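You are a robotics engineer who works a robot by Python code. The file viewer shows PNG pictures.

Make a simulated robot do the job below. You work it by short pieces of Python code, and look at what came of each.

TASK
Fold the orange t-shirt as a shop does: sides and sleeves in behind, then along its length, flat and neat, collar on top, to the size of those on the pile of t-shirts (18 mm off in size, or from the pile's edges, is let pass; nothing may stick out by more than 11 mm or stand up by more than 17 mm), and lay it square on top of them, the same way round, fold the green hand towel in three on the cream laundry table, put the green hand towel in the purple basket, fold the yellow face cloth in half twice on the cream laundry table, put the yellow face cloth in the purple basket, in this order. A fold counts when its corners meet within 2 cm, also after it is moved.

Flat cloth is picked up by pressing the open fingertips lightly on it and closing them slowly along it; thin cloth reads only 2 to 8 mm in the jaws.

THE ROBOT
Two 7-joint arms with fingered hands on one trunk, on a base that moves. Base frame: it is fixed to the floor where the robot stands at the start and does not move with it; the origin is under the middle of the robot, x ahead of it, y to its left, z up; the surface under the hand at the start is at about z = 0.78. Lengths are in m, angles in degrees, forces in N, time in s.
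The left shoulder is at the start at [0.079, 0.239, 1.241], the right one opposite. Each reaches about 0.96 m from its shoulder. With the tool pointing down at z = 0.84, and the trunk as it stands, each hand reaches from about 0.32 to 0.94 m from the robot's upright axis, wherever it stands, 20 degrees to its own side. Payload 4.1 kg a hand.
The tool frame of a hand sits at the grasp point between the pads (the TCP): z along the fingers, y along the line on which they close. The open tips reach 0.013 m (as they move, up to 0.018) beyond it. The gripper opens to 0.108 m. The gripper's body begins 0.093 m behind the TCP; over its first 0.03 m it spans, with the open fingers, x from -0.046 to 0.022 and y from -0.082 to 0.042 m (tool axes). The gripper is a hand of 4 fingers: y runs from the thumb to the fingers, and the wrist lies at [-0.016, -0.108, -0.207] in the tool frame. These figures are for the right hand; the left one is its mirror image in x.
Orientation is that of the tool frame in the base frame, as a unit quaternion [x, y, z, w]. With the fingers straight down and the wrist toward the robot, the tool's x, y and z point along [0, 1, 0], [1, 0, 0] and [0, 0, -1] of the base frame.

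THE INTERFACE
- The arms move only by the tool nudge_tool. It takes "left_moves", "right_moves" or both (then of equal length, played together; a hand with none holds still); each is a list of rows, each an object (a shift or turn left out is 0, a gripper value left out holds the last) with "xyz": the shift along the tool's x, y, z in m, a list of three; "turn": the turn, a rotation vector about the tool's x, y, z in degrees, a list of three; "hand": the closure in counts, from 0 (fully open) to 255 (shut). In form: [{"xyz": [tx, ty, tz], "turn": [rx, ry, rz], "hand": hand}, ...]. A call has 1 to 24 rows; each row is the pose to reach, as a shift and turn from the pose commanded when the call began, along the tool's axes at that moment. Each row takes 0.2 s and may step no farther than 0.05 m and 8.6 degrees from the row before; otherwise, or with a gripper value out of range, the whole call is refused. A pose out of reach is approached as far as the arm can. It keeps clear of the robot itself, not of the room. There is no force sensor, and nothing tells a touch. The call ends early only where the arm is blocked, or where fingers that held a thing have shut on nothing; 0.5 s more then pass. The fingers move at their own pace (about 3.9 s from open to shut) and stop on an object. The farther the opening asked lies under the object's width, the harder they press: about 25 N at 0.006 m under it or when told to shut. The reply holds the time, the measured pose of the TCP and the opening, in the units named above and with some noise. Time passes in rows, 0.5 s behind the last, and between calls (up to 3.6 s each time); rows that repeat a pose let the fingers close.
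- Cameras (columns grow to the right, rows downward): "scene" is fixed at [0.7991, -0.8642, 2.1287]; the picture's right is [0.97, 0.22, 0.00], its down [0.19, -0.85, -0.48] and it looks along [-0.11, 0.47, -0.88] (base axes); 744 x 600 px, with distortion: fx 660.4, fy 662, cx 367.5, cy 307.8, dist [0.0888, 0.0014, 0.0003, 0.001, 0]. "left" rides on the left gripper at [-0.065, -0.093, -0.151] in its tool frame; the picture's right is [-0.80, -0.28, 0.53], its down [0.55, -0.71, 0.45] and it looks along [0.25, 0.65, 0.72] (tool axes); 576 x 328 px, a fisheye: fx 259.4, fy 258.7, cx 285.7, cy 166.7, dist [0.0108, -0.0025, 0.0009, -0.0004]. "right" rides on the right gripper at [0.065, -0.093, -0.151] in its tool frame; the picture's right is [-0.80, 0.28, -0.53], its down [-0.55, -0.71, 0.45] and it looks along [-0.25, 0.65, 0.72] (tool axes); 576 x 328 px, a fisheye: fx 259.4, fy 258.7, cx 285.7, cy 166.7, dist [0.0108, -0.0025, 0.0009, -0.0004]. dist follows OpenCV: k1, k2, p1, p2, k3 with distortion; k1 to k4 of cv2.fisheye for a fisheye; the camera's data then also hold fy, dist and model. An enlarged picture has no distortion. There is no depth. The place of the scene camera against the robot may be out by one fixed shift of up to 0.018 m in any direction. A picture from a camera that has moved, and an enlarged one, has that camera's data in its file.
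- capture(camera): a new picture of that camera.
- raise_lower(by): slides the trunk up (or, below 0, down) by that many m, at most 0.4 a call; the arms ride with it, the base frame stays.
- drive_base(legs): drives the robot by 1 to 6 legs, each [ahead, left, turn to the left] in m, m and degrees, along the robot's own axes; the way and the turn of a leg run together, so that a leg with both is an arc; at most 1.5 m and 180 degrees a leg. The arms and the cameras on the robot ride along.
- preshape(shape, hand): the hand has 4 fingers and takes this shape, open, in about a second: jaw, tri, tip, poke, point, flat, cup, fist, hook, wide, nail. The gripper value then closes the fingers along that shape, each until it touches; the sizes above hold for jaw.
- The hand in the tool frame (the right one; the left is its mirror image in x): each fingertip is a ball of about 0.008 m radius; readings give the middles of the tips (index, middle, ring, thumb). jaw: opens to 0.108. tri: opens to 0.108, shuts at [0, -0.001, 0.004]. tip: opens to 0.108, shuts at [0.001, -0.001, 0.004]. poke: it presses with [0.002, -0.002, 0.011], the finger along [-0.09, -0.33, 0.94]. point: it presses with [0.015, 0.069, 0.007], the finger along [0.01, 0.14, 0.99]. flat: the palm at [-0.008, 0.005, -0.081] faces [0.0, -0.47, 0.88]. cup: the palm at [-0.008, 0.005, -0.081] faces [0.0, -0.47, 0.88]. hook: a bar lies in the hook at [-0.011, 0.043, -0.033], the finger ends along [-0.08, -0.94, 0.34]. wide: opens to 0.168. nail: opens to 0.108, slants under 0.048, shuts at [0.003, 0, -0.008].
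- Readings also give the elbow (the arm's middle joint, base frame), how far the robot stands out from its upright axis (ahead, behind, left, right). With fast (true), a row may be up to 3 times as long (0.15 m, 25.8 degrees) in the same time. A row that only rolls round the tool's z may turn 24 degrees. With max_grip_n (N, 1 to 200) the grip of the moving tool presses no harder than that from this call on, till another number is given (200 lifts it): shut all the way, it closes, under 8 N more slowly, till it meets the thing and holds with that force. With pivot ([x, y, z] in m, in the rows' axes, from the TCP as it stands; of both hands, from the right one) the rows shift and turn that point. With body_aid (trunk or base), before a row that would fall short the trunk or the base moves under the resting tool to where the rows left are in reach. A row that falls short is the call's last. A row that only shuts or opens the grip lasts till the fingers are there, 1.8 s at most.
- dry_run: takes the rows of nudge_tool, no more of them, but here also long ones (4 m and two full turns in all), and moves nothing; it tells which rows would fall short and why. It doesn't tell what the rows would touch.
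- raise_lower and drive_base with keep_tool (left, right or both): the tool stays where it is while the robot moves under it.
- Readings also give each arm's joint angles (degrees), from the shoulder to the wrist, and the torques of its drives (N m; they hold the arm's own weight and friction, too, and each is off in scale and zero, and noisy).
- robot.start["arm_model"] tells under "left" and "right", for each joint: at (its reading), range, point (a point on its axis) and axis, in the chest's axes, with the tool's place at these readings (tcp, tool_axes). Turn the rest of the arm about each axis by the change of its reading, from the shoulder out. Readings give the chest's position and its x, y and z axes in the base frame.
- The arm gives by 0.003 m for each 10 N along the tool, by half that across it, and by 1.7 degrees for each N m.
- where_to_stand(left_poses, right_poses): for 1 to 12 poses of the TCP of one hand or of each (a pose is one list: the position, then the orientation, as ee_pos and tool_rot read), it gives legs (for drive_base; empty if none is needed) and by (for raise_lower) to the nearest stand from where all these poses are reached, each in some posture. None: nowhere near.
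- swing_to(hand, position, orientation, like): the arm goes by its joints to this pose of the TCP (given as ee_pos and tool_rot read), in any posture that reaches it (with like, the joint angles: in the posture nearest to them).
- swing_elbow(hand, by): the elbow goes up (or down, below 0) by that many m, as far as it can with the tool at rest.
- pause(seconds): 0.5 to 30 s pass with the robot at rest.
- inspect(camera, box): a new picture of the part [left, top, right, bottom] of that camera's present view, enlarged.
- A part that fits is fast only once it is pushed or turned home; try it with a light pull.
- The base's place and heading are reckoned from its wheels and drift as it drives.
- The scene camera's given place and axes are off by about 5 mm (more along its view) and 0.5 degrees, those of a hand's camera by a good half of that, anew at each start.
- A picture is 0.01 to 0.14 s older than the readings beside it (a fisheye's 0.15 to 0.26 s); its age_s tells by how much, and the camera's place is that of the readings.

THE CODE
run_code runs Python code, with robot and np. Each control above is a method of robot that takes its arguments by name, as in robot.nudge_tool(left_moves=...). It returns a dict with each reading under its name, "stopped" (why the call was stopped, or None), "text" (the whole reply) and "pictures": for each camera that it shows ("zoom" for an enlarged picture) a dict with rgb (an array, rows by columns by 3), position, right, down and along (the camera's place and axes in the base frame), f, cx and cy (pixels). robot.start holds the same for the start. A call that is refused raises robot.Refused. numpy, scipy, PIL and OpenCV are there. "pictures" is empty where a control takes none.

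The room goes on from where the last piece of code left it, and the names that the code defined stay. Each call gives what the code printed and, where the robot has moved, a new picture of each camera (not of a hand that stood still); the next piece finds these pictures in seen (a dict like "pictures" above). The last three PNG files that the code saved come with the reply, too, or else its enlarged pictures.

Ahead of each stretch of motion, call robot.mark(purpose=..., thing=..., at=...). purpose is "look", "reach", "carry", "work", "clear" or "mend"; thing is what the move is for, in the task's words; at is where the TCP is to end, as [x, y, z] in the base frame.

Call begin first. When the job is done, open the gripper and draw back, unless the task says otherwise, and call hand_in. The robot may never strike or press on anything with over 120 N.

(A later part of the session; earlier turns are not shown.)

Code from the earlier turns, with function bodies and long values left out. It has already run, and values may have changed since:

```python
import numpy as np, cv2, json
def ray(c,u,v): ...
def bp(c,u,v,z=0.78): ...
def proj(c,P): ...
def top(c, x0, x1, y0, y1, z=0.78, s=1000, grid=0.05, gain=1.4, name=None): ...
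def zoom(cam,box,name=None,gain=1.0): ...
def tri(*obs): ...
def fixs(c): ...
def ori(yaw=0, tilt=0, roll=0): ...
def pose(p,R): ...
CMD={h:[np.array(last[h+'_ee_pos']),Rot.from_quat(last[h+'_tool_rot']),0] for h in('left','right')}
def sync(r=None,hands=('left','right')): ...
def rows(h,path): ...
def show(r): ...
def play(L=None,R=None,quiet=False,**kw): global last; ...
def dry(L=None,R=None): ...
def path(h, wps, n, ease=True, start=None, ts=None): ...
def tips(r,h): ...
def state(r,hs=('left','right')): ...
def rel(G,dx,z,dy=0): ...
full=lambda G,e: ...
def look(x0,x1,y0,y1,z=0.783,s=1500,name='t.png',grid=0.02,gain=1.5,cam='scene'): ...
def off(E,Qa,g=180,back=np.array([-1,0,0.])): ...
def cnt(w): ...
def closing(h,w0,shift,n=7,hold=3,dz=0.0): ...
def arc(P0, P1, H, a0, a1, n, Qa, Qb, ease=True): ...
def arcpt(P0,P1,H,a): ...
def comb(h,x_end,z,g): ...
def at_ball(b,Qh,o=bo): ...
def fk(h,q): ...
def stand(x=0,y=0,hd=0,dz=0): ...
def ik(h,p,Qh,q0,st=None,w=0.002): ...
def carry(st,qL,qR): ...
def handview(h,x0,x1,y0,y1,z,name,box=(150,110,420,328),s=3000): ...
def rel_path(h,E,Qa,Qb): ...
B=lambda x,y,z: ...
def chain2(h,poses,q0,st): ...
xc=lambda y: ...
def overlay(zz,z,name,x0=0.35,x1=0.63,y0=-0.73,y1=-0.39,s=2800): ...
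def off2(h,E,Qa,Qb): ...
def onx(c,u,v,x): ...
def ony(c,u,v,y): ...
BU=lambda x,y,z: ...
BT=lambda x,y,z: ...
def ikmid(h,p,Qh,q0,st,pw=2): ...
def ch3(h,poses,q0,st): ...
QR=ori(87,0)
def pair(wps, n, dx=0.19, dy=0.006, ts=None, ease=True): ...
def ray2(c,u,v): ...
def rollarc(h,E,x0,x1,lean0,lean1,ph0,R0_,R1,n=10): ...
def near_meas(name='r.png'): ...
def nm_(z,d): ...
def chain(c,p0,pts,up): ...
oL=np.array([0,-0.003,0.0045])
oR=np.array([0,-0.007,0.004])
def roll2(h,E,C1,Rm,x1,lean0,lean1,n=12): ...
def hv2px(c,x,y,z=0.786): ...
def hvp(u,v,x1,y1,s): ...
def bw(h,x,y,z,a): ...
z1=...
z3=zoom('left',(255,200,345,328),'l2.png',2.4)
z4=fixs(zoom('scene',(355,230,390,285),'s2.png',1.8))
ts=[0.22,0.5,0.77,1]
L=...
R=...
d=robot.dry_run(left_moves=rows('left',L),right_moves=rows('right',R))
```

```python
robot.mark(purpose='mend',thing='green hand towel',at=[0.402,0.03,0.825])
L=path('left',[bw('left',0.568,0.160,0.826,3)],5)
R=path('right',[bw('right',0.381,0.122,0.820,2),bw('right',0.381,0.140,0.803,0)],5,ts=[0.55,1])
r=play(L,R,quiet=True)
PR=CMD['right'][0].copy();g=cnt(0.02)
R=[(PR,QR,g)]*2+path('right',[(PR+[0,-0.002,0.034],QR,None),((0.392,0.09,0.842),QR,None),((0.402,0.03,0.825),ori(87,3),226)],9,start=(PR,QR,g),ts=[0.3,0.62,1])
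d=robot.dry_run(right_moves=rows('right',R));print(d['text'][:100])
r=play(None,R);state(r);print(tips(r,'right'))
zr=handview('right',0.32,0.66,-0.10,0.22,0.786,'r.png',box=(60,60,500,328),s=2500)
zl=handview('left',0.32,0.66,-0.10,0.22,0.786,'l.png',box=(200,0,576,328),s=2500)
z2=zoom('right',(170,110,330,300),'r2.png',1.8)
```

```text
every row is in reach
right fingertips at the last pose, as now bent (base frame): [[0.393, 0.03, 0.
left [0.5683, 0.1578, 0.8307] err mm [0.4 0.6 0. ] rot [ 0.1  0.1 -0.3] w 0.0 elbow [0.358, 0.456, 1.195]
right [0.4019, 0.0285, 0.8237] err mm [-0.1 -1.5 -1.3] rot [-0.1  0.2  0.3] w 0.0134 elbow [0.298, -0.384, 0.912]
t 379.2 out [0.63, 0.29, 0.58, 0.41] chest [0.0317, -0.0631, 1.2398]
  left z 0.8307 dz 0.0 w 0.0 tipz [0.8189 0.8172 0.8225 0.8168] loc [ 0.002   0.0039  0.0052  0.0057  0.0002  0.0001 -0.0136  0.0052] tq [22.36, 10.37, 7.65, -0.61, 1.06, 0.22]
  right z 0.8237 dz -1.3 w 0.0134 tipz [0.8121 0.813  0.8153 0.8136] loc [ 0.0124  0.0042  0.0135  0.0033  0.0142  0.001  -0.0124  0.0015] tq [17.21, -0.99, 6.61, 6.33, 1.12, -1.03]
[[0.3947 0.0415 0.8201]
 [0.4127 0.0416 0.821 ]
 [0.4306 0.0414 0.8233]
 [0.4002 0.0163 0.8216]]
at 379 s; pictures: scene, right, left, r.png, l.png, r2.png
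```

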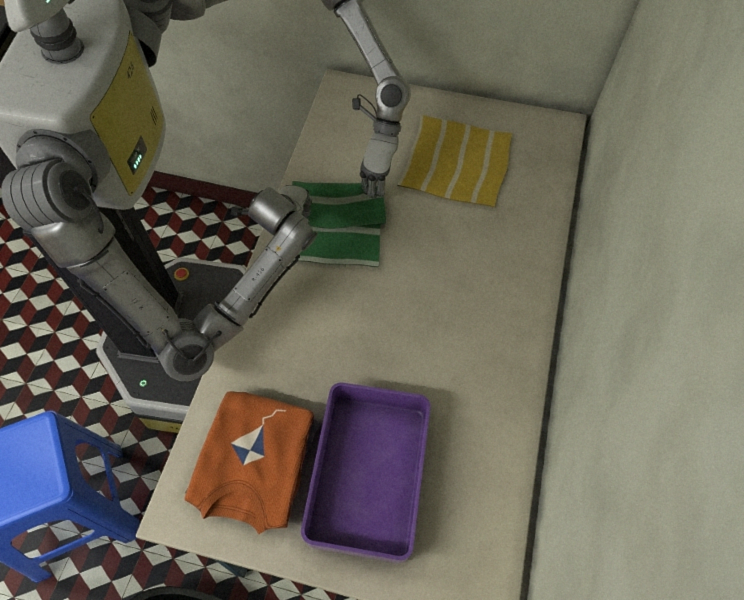

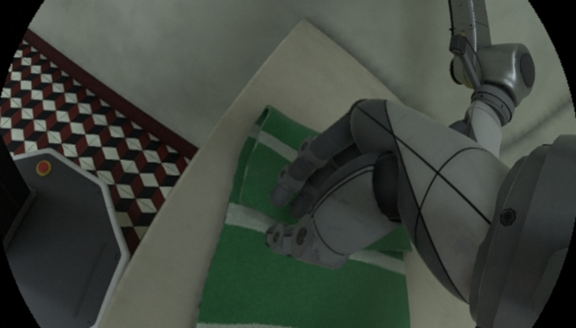

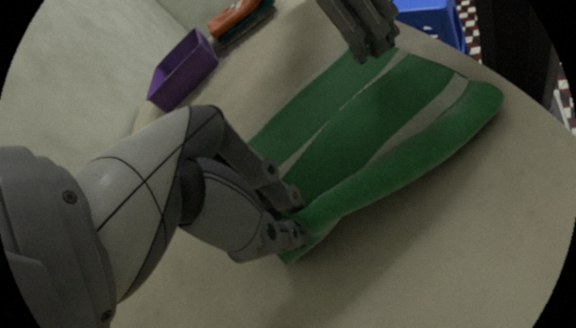

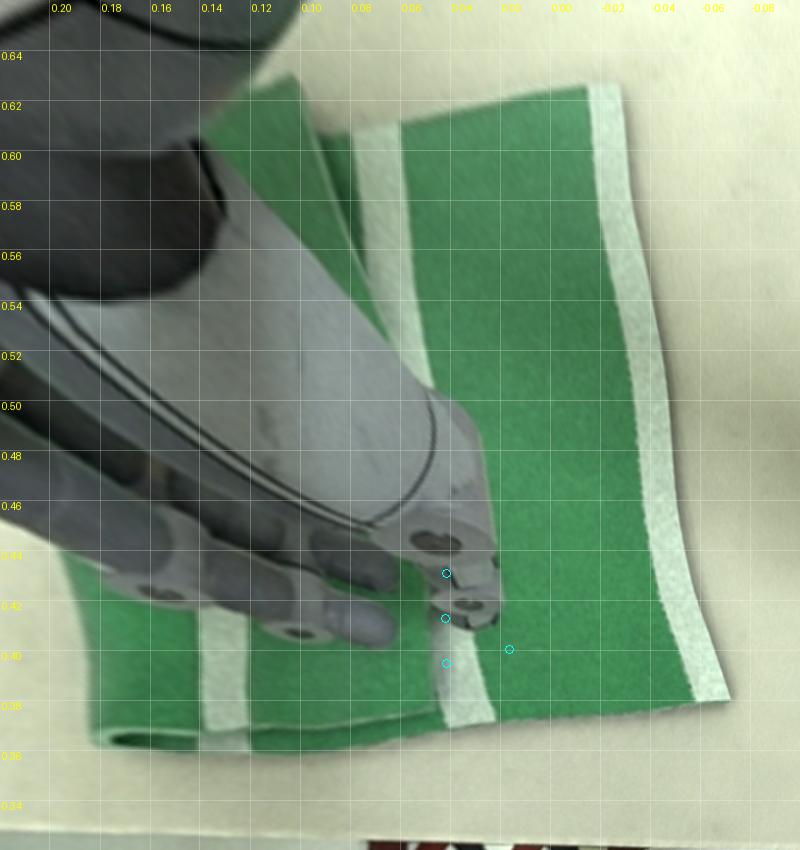

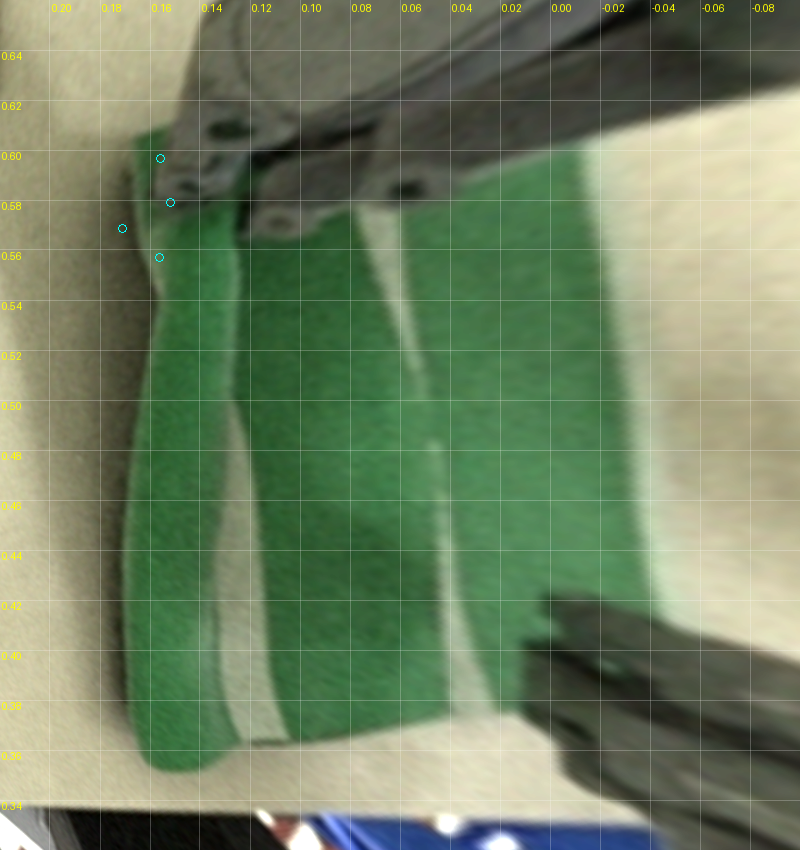

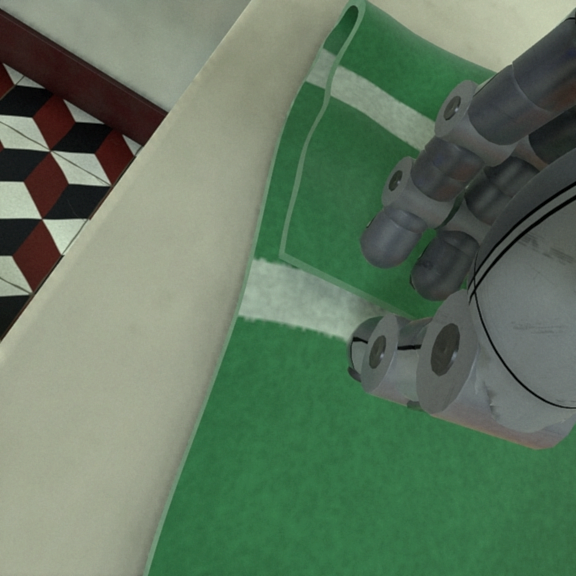

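```python
robot.mark(purpose='mend',thing='green hand towel',at=[0.404,0.0315,0.7935])
Qb=ori(90,7)
R=path('right',[((0.404,0.022,0.806),Qb,None),((0.404,0.022,0.7936),Qb,None)],5,ts=[0.6,1])
r=play(None,R,quiet=True);state(r,('right',));print(tips(r,'right'))
R=path('right',[((0.404,0.032,0.7937),Qb,180)],5,ease=False)
r=play(None,R);state(r,('right',));print(tips(r,'right'))
zr=handview('right',0.32,0.66,-0.10,0.22,0.786,'r.png',box=(60,60,500,328),s=2500)
zl=handview('left',0.32,0.66,-0.10,0.22,0.786,'l.png',box=(200,0,576,328),s=2500)
z2=zoom('right',(170,80,330,280),'r2.png',1.8)
```

```text
right z 0.7965 dz 2.9 w 0.0115 tipz [0.7847 0.7854 0.7891 0.7839] loc [ 0.0148  0.0056  0.0145  0.0048  0.0142  0.001  -0.0147  0.0029] tq [13.33, 1.18, 3.96, 4.08, 0.42, -0.41]
[[0.3964 0.0363 0.7927]
 [0.4156 0.0358 0.7934]
 [0.4327 0.035  0.7971]
 [0.4041 0.0066 0.7919]]
left [0.5681, 0.158, 0.8308] err mm [0.2 0.8 0.1] rot [ 0.1  0.1 -0.3] w 0.0 elbow [0.359, 0.456, 1.195]
right [0.4034, 0.0322, 0.7969] err mm [-0.6  0.2  3.2] rot [-0.3  0.2 -0.3] w 0.0346 elbow [0.281, -0.392, 0.905]
t 382.2 out [0.63, 0.29, 0.58, 0.42] chest [0.0307, -0.0629, 1.2398]
  right z 0.7969 dz 3.2 w 0.0346 tipz [0.7864 0.7868 0.7901 0.7837] loc [ 0.0231  0.0053  0.0245  0.0049  0.0243  0.0015 -0.0244  0.0024] tq [12.82, 2.27, 5.53, 3.49, 0.18, -0.44]
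[[0.3944 0.0558 0.7944]
 [0.4135 0.057  0.7948]
 [0.4317 0.0563 0.7981]
 [0.4053 0.0082 0.7917]]
at 382 s; pictures: scene, right, r.png, l.png, r2.png
```

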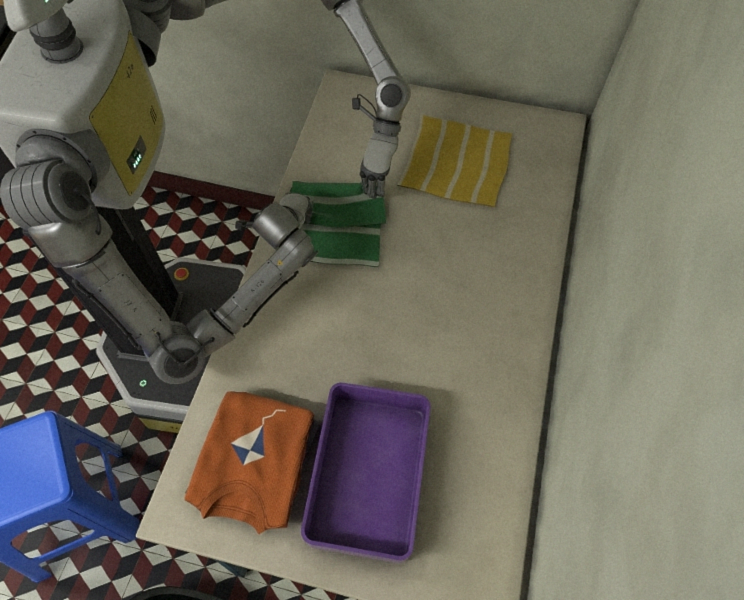

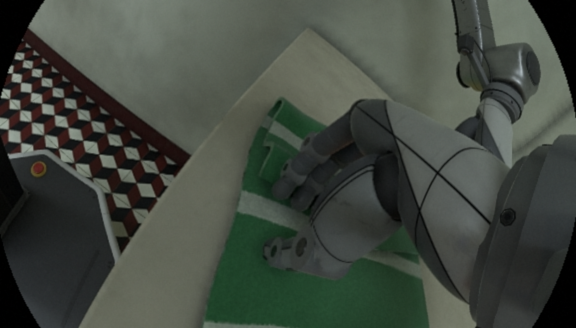

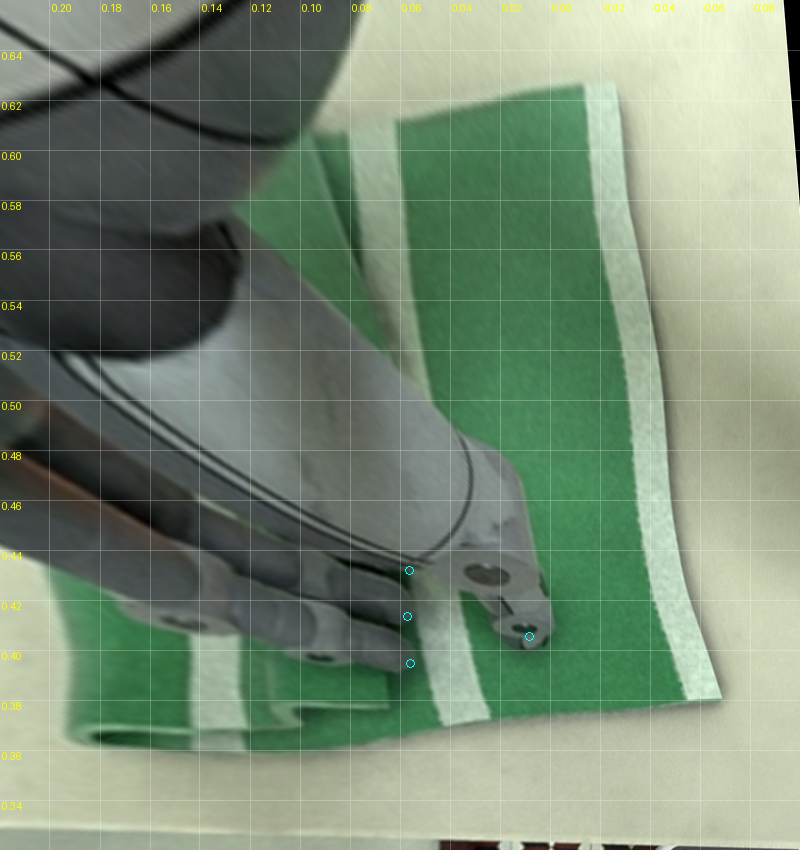

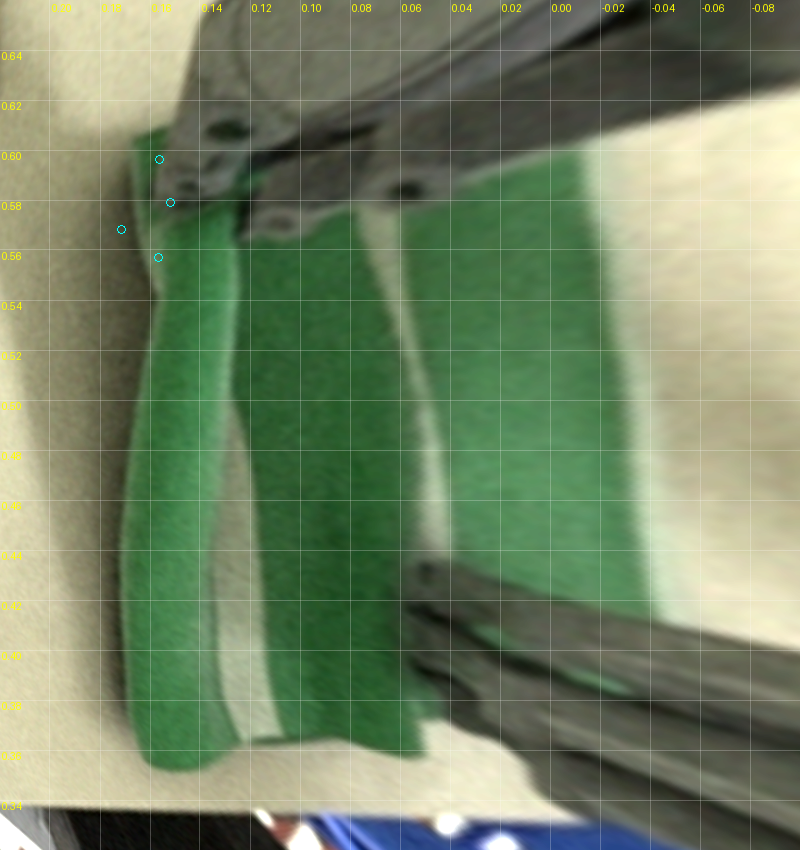

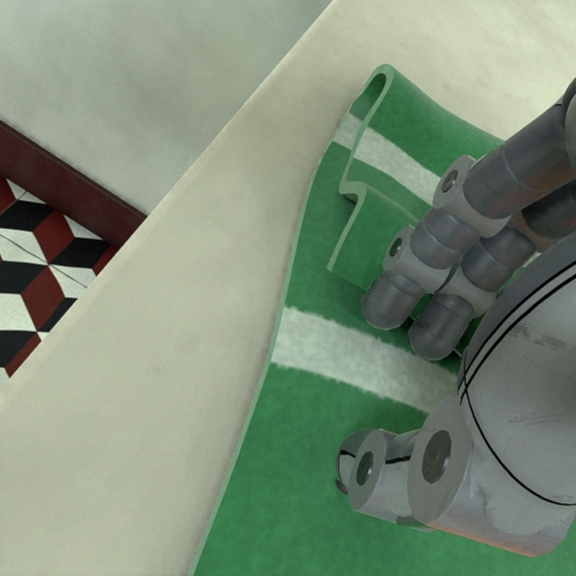

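```python
robot.mark(purpose='reach',thing='green hand towel',at=[0.392,0.160,0.828])
Qg=ori(90,-4)
R=path('right',[((0.404,0.030,0.815),Qb,None),((0.401,0.055,0.838),ori(90,4),175),((0.392,0.158,0.830),Qg,160)],10,ts=[0.2,0.45,1])
d=robot.dry_run(right_moves=rows('right',R));print(d['text'][:100])
if 'every row' in d['text']:
    r=play(None,R);state(r);print(tips(r,'right'));print(r['right_joint angles'])
    zr=handview('right',0.32,0.66,-0.10,0.22,0.786,'r.png',box=(60,60,500,328),s=2500)
    zl=handview('left',0.32,0.66,-0.10,0.22,0.786,'l.png',box=(200,0,576,328),s=2500)
    z2=zoom('right',(170,150,330,328),'r2.png',1.8)
```

```text
every row is in reach
right fingertips at the last pose, as now bent (base frame): [[0.383, 0.181, 0
left [0.5683, 0.158, 0.8307] err mm [0.4 0.8 0. ] rot [ 0.1  0.1 -0.3] w 0.0 elbow [0.359, 0.456, 1.196]
right [0.3919, 0.1579, 0.8285] err mm [-0.1 -0.1 -1.5] rot [-0.5  0.1 -0. ] w 0.041 elbow [0.345, -0.245, 0.933]
t 384.8 out [0.64, 0.29, 0.58, 0.3] chest [0.0319, -0.0617, 1.2394]
  left z 0.8307 dz 0.0 w 0.0 tipz [0.8189 0.8172 0.8225 0.8168] loc [ 0.002   0.0039  0.0052  0.0057  0.0002  0.0001 -0.0136  0.0052] tq [22.54, 10.06, 7.95, -0.36, 1.13, 0.19]
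  right z 0.8285 dz -1.5 w 0.041 tipz [0.8141 0.8151 0.8182 0.8196] loc [ 0.0278  0.0043  0.0274  0.0033  0.0279  0.0001 -0.0277  0.0031] tq [18.23, -5.73, 6.93, 6.86, 1.05, -1.05]
[[0.3833 0.1853 0.8221]
 [0.4025 0.185  0.8231]
 [0.4195 0.1857 0.8262]
 [0.3938 0.13   0.8276]]
[34.6, 1.4, -48.8, 95.6, -139.9, 81.6, 161.5]
at 385 s; pictures: scene, right, r.png, l.png, r2.png
```

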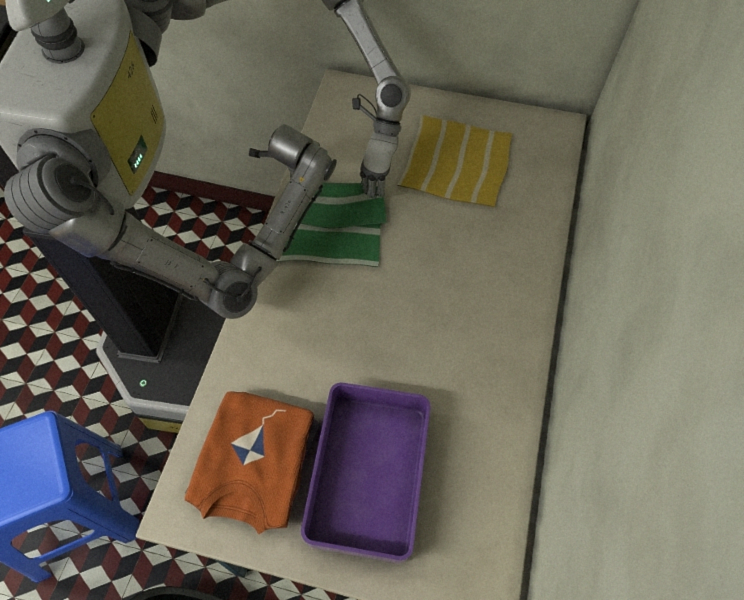

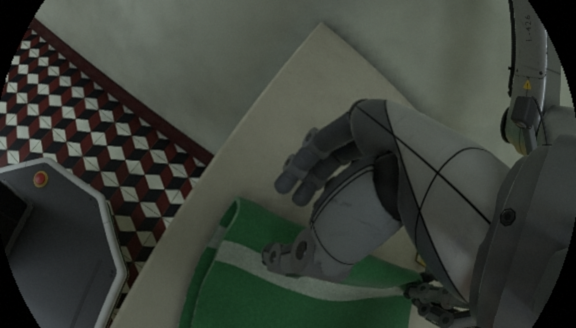

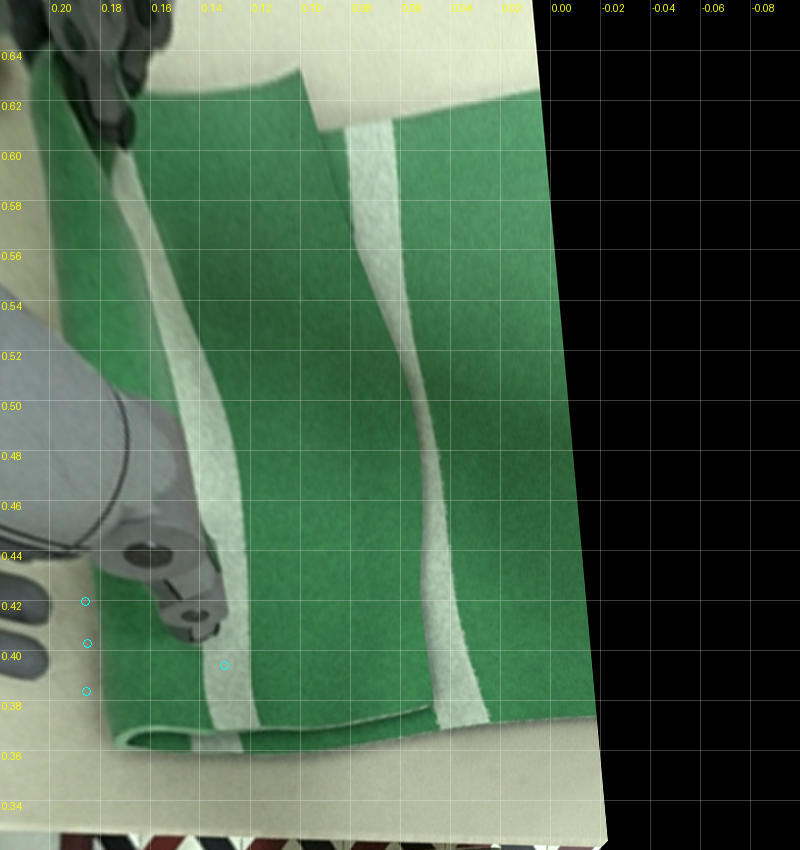

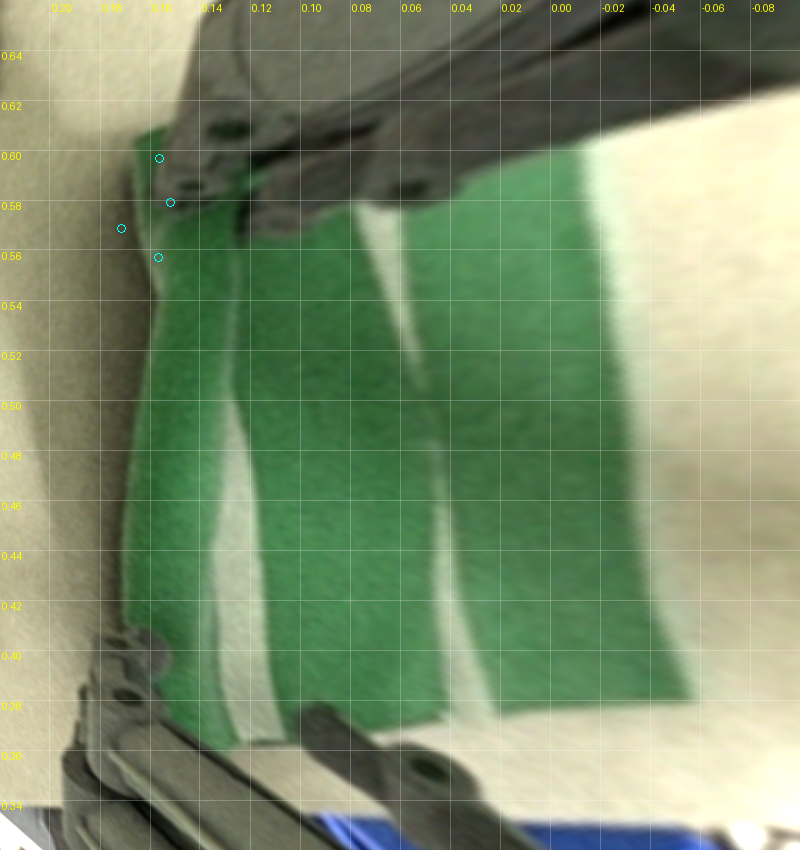

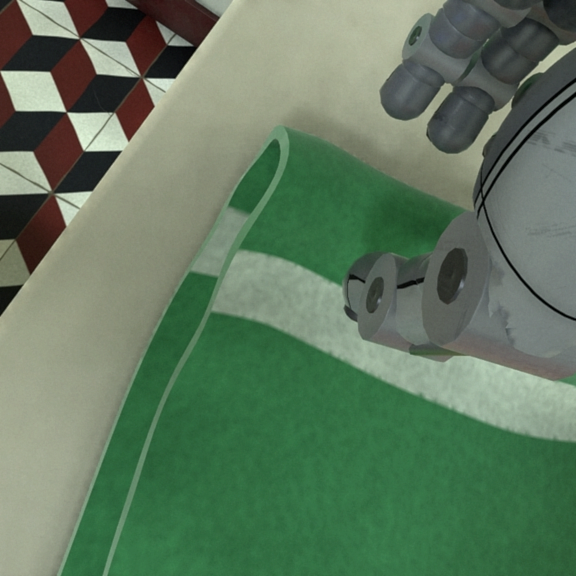

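```python
robot.mark(purpose='mend',thing='green hand towel',at=[0.390,0.168,0.799])
Qg=ori(90,-7)
R=path('right',[((0.390,0.159,0.7986),Qg,None)],4)
R2=path('right',[((0.390,0.1685,0.7994),Qg,204)],5,ease=False,start=(R[-1][0],Qg,160))
d=robot.dry_run(right_moves=rows('right',R+R2));print(d['text'][:100])
if 'every row' in d['text']:
    r=play(None,R+R2);state(r,('right',));print(tips(r,'right'));print(r['right_joint angles'])
    zr=handview('right',0.32,0.66,-0.10,0.22,0.786,'r.png',box=(60,60,500,328),s=2500)
    zl=handview('left',0.32,0.66,-0.10,0.22,0.786,'l.png',box=(200,0,576,328),s=2500)
    z2=zoom('right',(190,150,350,328),'r2.png',1.8)
```

```text
every row is in reach
right fingertips at the last pose, as now bent (base frame): [[0.381, 0.195, 0
left [0.5684, 0.158, 0.8307] err mm [0.5 0.8 0. ] rot [ 0.1  0.1 -0.3] w 0.0 elbow [0.359, 0.456, 1.195]
right [0.3907, 0.1686, 0.7987] err mm [ 0.7  0.1 -0.7] rot [ 0.1 -0.   0. ] w 0.0198 elbow [0.34, -0.232, 0.931]
t 387.1 out [0.64, 0.29, 0.58, 0.31] chest [0.0319, -0.0619, 1.2394]
  right z 0.7987 dz -0.7 w 0.0198 tipz [0.7871 0.7865 0.7895 0.7919] loc [ 0.0133  0.002   0.0146  0.0025  0.0149 -0.0006 -0.0068 -0.0004] tq [18.04, -6.65, 6.61, 7.19, 1.11, -1.01]
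[[0.3821 0.1816 0.7951]
 [0.3999 0.1828 0.7945]
 [0.4192 0.1835 0.7975]
 [0.3886 0.1619 0.7999]]
[34.4, -0.6, -50.8, 90.3, -142.1, 79.7, 160.5]
at 387 s; pictures: scene, right, r.png, l.png, r2.png
```

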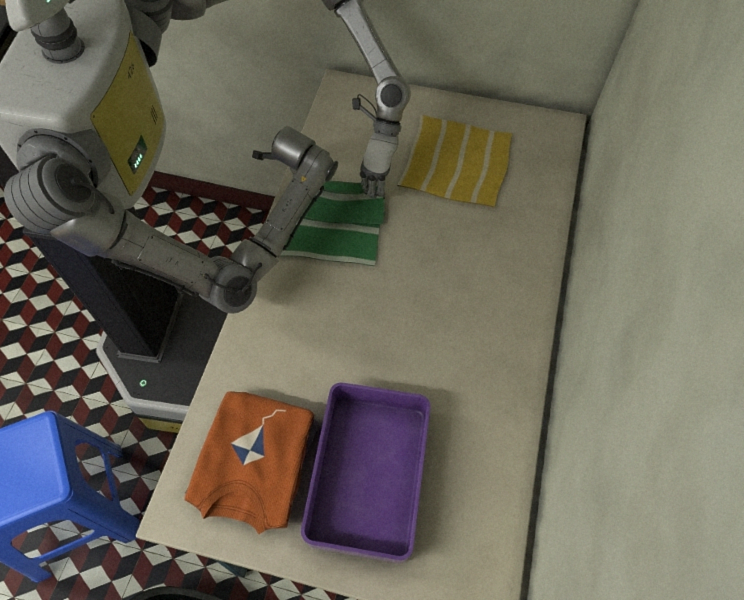

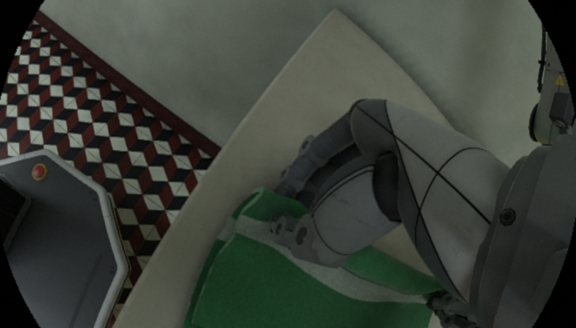

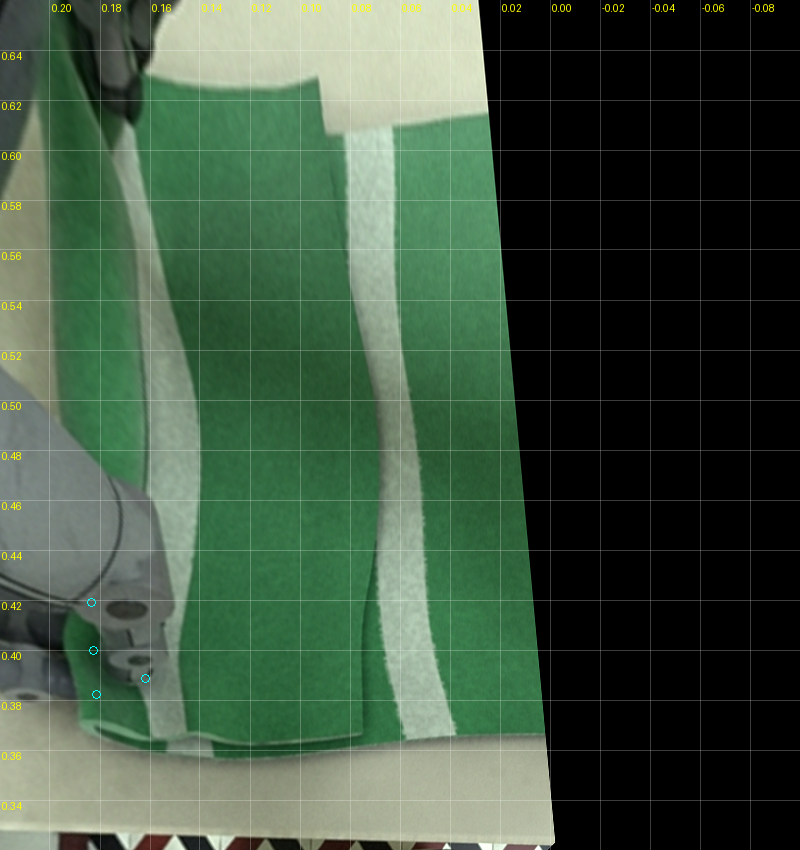

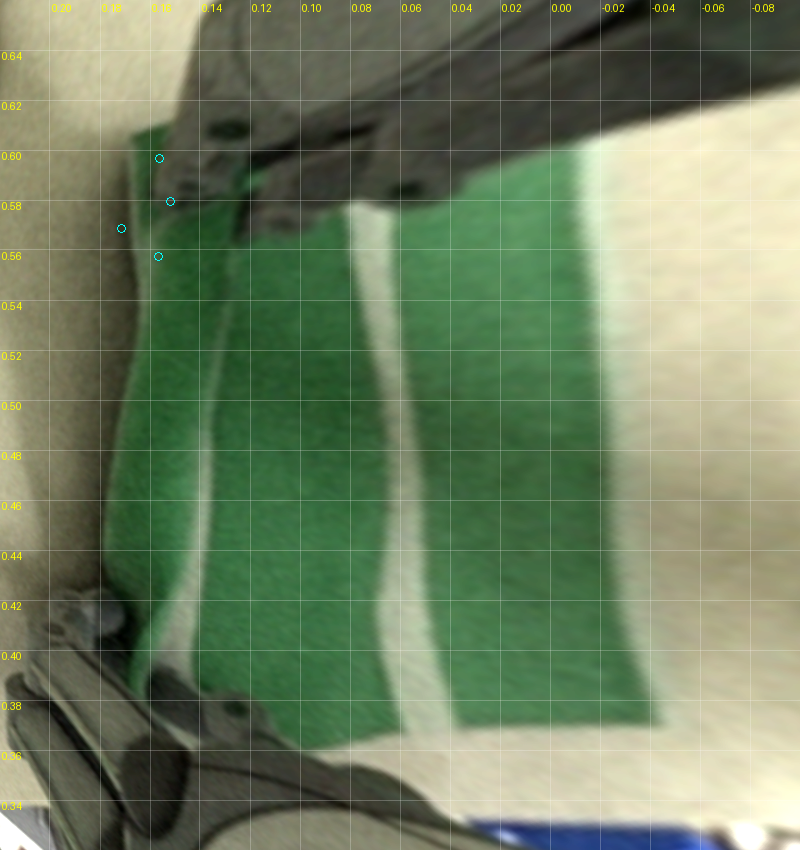

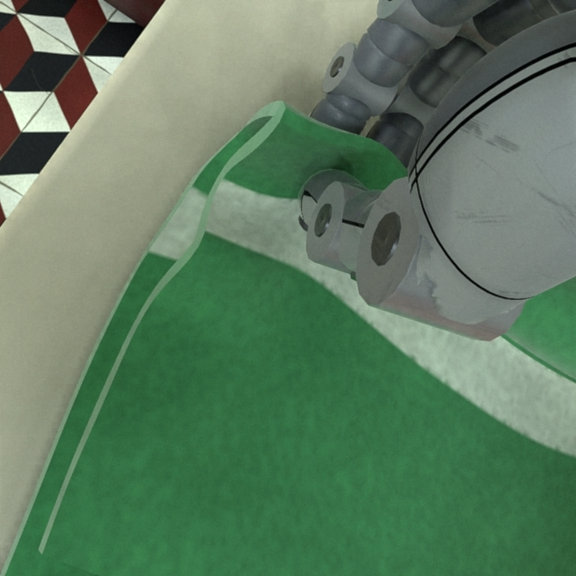

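```python
robot.mark(purpose='work',thing='green hand towel',at=[0.388,0.162,0.826])
P=np.array([0.390,0.174,0.7985])
r=play(None,[(P,Qg,255)]*3,quiet=True,max_grip_n=14);state(r,('right',));print(tips(r,'right'))
z0=zoom('right',(190,150,350,328),'r0.png',1.8)
R=path('right',[((0.389,0.172,0.812),ori(90,-4),None),((0.388,0.162,0.828),ori(89,-1),None)],4)
r=play(None,R);state(r,('right',));print(tips(r,'right'))
zr=handview('right',0.32,0.66,-0.10,0.22,0.786,'r.png',box=(60,60,500,328),s=2500)
z2=zoom('right',(190,150,350,328),'r2.png',1.8)
```

```text
right z 0.798 dz -0.5 w 0.0109 tipz [0.7841 0.7859 0.7898 0.7894] loc [ 0.0113  0.0046  0.0121  0.0027  0.0091 -0.0009 -0.0065  0.0014] tq [18.33, -7.16, 6.64, 6.71, 1.09, -0.88]
[[0.382  0.1841 0.7921]
 [0.4008 0.1851 0.7939]
 [0.4189 0.1825 0.7978]
 [0.3882 0.1668 0.7974]]
left [0.5683, 0.1578, 0.8307] err mm [0.4 0.6 0. ] rot [ 0.1  0.1 -0.3] w 0.0 elbow [0.359, 0.456, 1.195]
right [0.3886, 0.1617, 0.8266] err mm [ 0.6 -0.3 -1.4] rot [-0.1 -0.2 -0. ] w 0.0096 elbow [0.333, -0.252, 0.924]
t 389.5 out [0.64, 0.29, 0.58, 0.3] chest [0.0318, -0.0622, 1.2394]
  right z 0.8266 dz -1.4 w 0.0096 tipz [0.8142 0.8147 0.8185 0.8173] loc [ 0.0116  0.0041  0.0104  0.0037  0.0072  0.0001 -0.0065  0.0014] tq [18.85, -6.43, 6.93, 6.93, 1.22, -1.06]
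[[0.3797 0.1734 0.8222]
 [0.3991 0.1718 0.8227]
 [0.4167 0.1684 0.8265]
 [0.3861 0.1552 0.8253]]
at 390 s; pictures: scene, right, r0.png, r.png, r2.png
```

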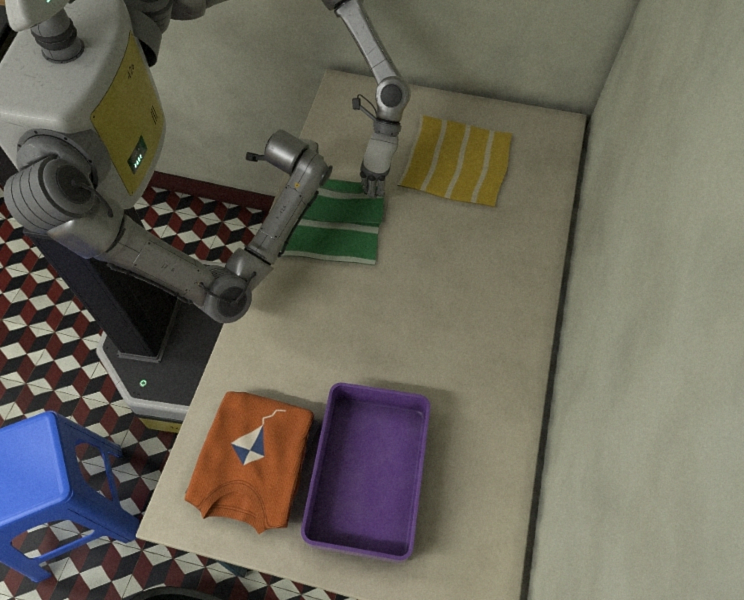

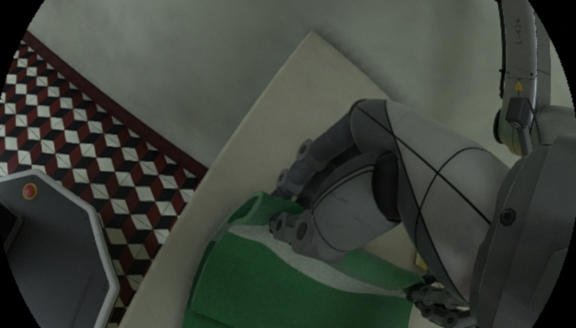

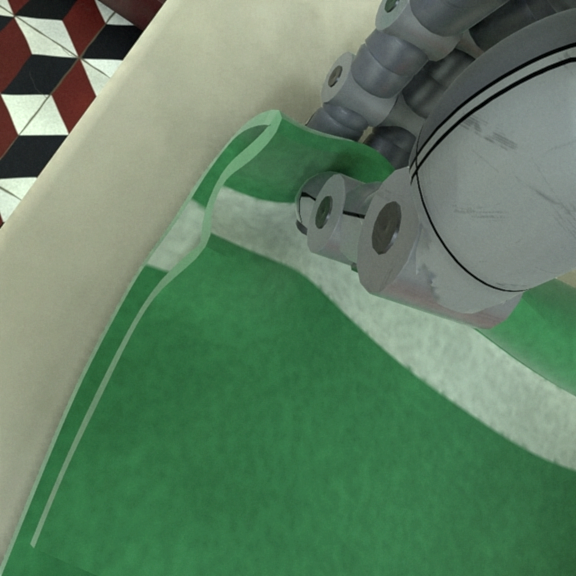

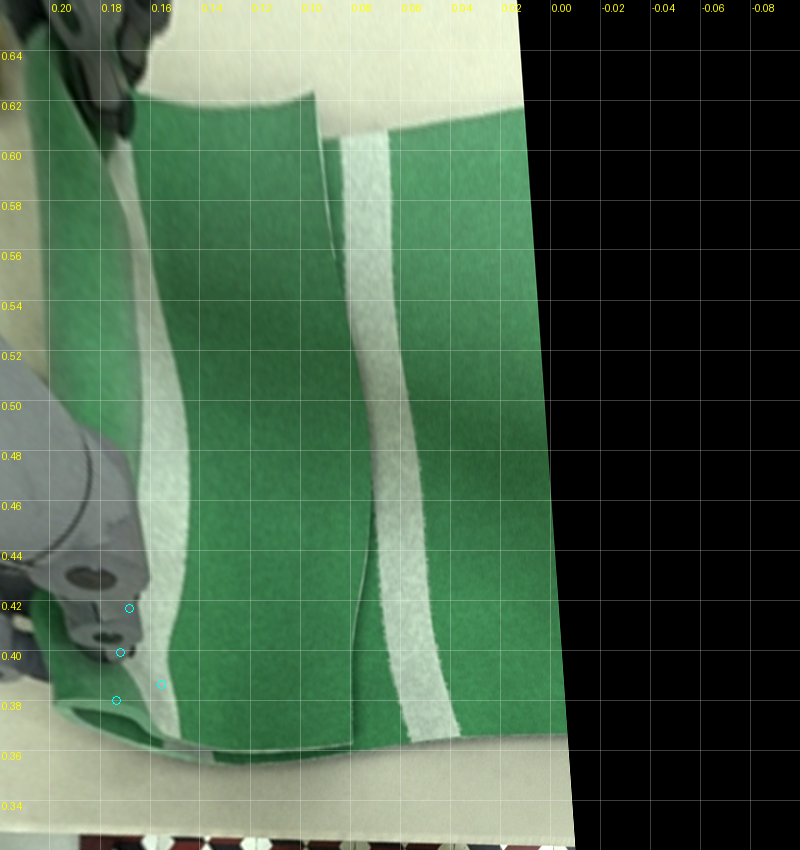

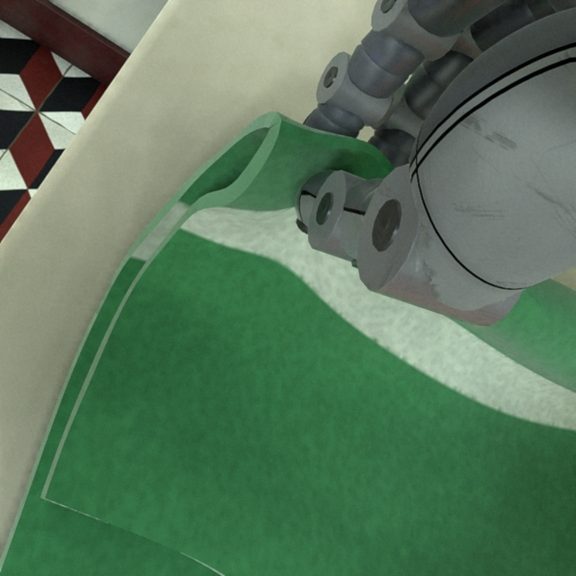

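```python
oR=np.array([0,0.002,0.003]);oL=np.array([0,-0.005,0.0045])
def bw(h,x,y,z,a,yaw=0):
    Q=ori(-93+yaw,a) if h=='left' else ori(87+yaw,-a)
    return (at_ball([x,y,z],Q,oL if h=='left' else oR),Q,None)
def rollpts(h,E,phs,Rs,xs,leans,yaws):
    return [bw(h,x,E+R_*np.cos(np.radians(p)),0.786+R_*np.sin(np.radians(p)),a,yw) for p,R_,x,a,yw in zip(phs,Rs,xs,leans,yaws)]
phs=[52,80,108,136,163];ts=[0.2,0.4,0.6,0.8,1]
WL=rollpts('left',0.089,phs,[0.087,0.086,0.085,0.087,0.091],np.linspace(0.571,0.581,5),[-1,-6,-12,-18,-24],[1,2,3,4,4])
WR=rollpts('right',0.077,phs,[0.089,0.087,0.086,0.090,0.098],np.linspace(0.389,0.392,5),[-2,-6,-11,-17,-22],[2,3,3,4,4])
L=path('left',WL,13,ts=ts);R=path('right',WR,13,ts=ts)
print(np.round([w[0] for w in WL],3),np.round([w[0] for w in WR],3))
robot.mark(purpose='work',thing='green hand towel',at=[float(a) for a in np.round(WR[-1][0],3)])
d=robot.dry_run(left_moves=rows('left',L),right_moves=rows('right',R));print(d['text'][:100])
if 'every row' in d['text']:
    r=play(L,R);state(r)
    z1=zoom('right',(170,110,340,300),'r.png',1.8)
    zl=handview('left',0.32,0.66,-0.10,0.16,0.790,'l.png',box=(200,0,576,328),s=2500)
    zs=fixs(zoom('scene',(260,190,410,310),'s.png',1.6))
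```

```text
[[ 0.571  0.137  0.859]
 [ 0.573  0.098  0.875]
 [ 0.576  0.057  0.87 ]
 [ 0.579  0.02   0.849]
 [ 0.581 -0.004  0.815]] [[ 0.389  0.13   0.859]
 [ 0.39   0.09   0.874]
 [ 0.39   0.048  0.87 ]
 [ 0.391  0.009  0.851]
 [ 0.392 -0.02   0.817]]
every row is in reach
left fingertips at the last pose, as now bent (base frame): [[0.57, -0.004, 0.
left [0.5814, -0.0059, 0.815] err mm [ 0.3 -1.5  0.3] rot [ 0.  -0.  -0.3] w 0.0 elbow [0.483, 0.232, 1.272]
right [0.393, -0.0226, 0.8153] err mm [ 0.9 -2.9 -1.4] rot [ 0.1  0.1 -0.1] w 0.0086 elbow [0.21, -0.458, 0.904]
t 392.7 out [0.68, 0.29, 0.34, 0.49] chest [0.032, -0.0651, 1.2402]
  left z 0.815 dz 0.3 w 0.0 tipz [0.8026 0.8007 0.8068 0.809 ] loc [ 0.002   0.0039  0.0037  0.0053  0.0002  0.0001 -0.0155  0.0047] tq [27.32, 9.7, 5.96, -4.68, 0.45, -0.61]
  right z 0.8153 dz -1.4 w 0.0086 tipz [0.8083 0.8078 0.8103 0.8048] loc [ 0.0122  0.0039  0.0104  0.0037  0.0078 -0.0001 -0.0047  0.0008] tq [10.66, 2.73, 4.45, 7.45, 1.5, -0.18]
at 393 s; pictures: scene, right, left, r.png, l.png, s.png
```

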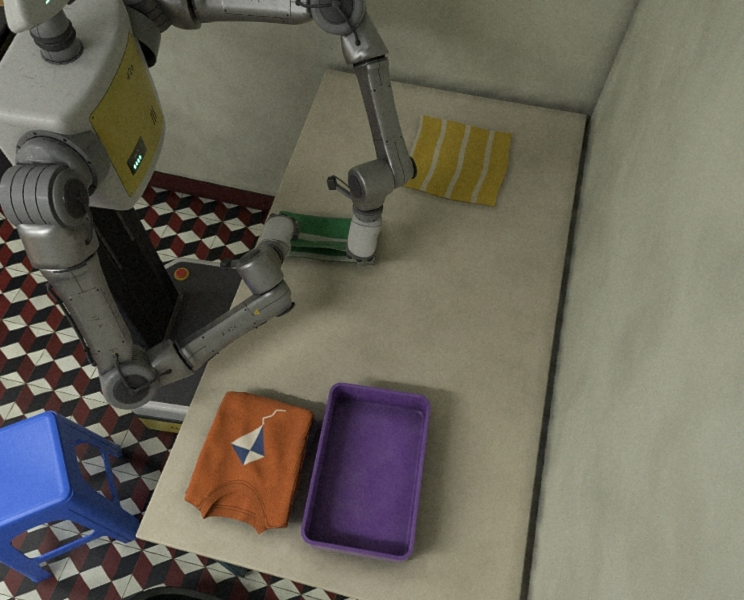

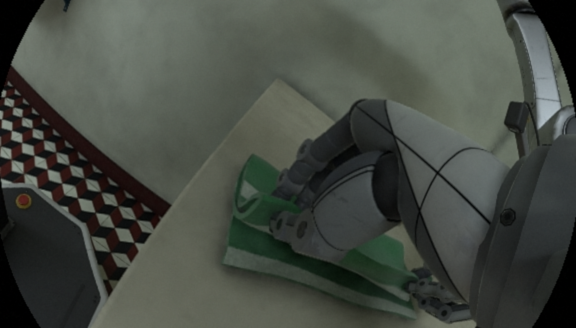

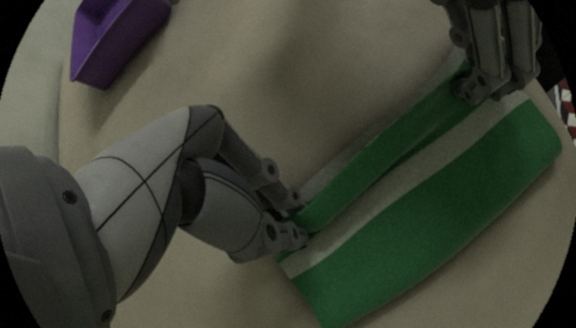

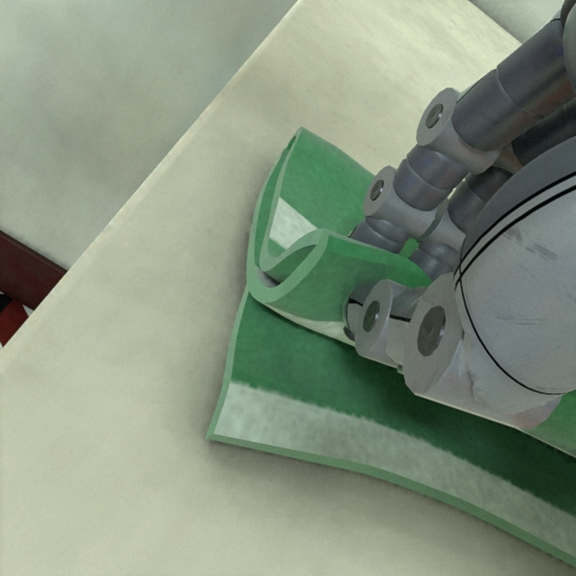

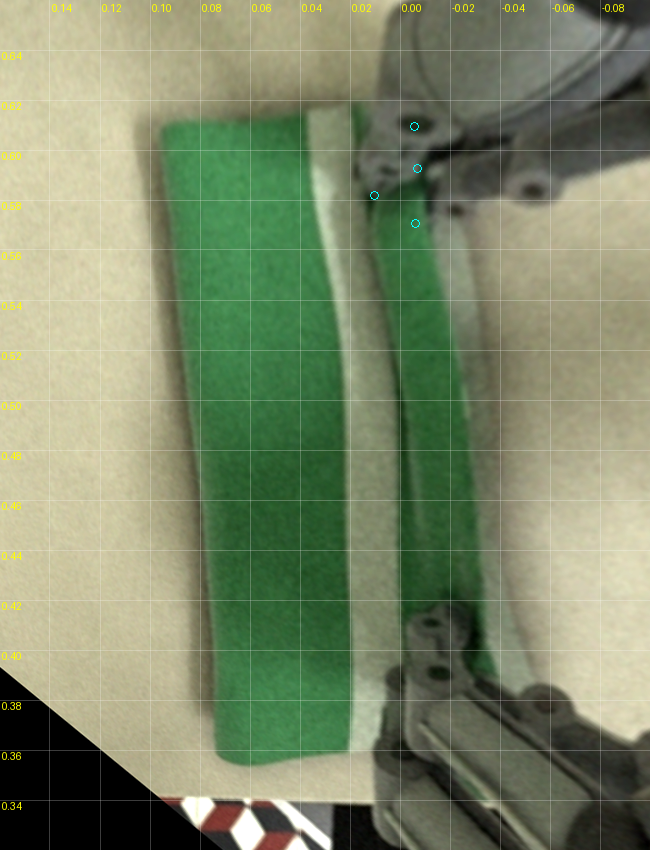

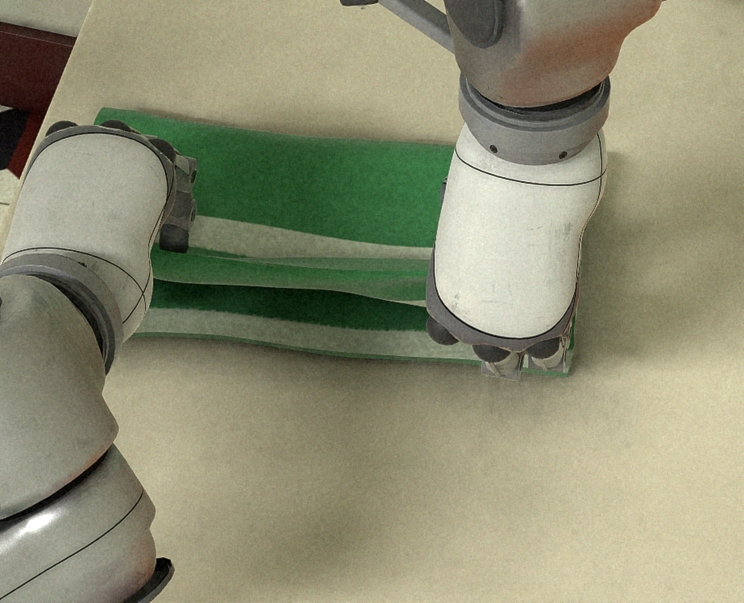

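```python
nm_(z1,dict(An=(210,438,0.784),st1=(231,382,0.784),fold=(301,129,0.797),st3=(281,196,0.794),st3b=(272,238,0.796),crest=(320,232,0.822)))
nm_(zs,dict(Afar=(572,376,0.783),foldn=(102,108,0.797)))
z2=zoom('right',(222,140,302,240),'r2.png',1.8)
z3=zoom('left',(255,220,355,328),'l2.png',2.4)
z4=zoom('left',(490,70,576,190),'l3.png',2.4)
```

```text
An [ 0.371 -0.062  0.784] [ 0.369 -0.065  0.788]
st1 [ 0.371 -0.045  0.784] [ 0.37  -0.049  0.788]
fold [0.359 0.067 0.797] [0.358 0.06  0.801]
st3 [0.362 0.025 0.794] [0.361 0.019 0.798]
st3b [ 0.364 -0.     0.796] [ 0.363 -0.006  0.8  ]
crest [ 0.368 -0.022  0.822] [ 0.367 -0.028  0.826]
Afar [ 0.623 -0.028  0.783] [ 0.623 -0.03   0.787]
foldn [0.359 0.067 0.797] [0.36  0.064 0.801]
at 393 s; pictures: r2.png, l2.png, l3.png
```

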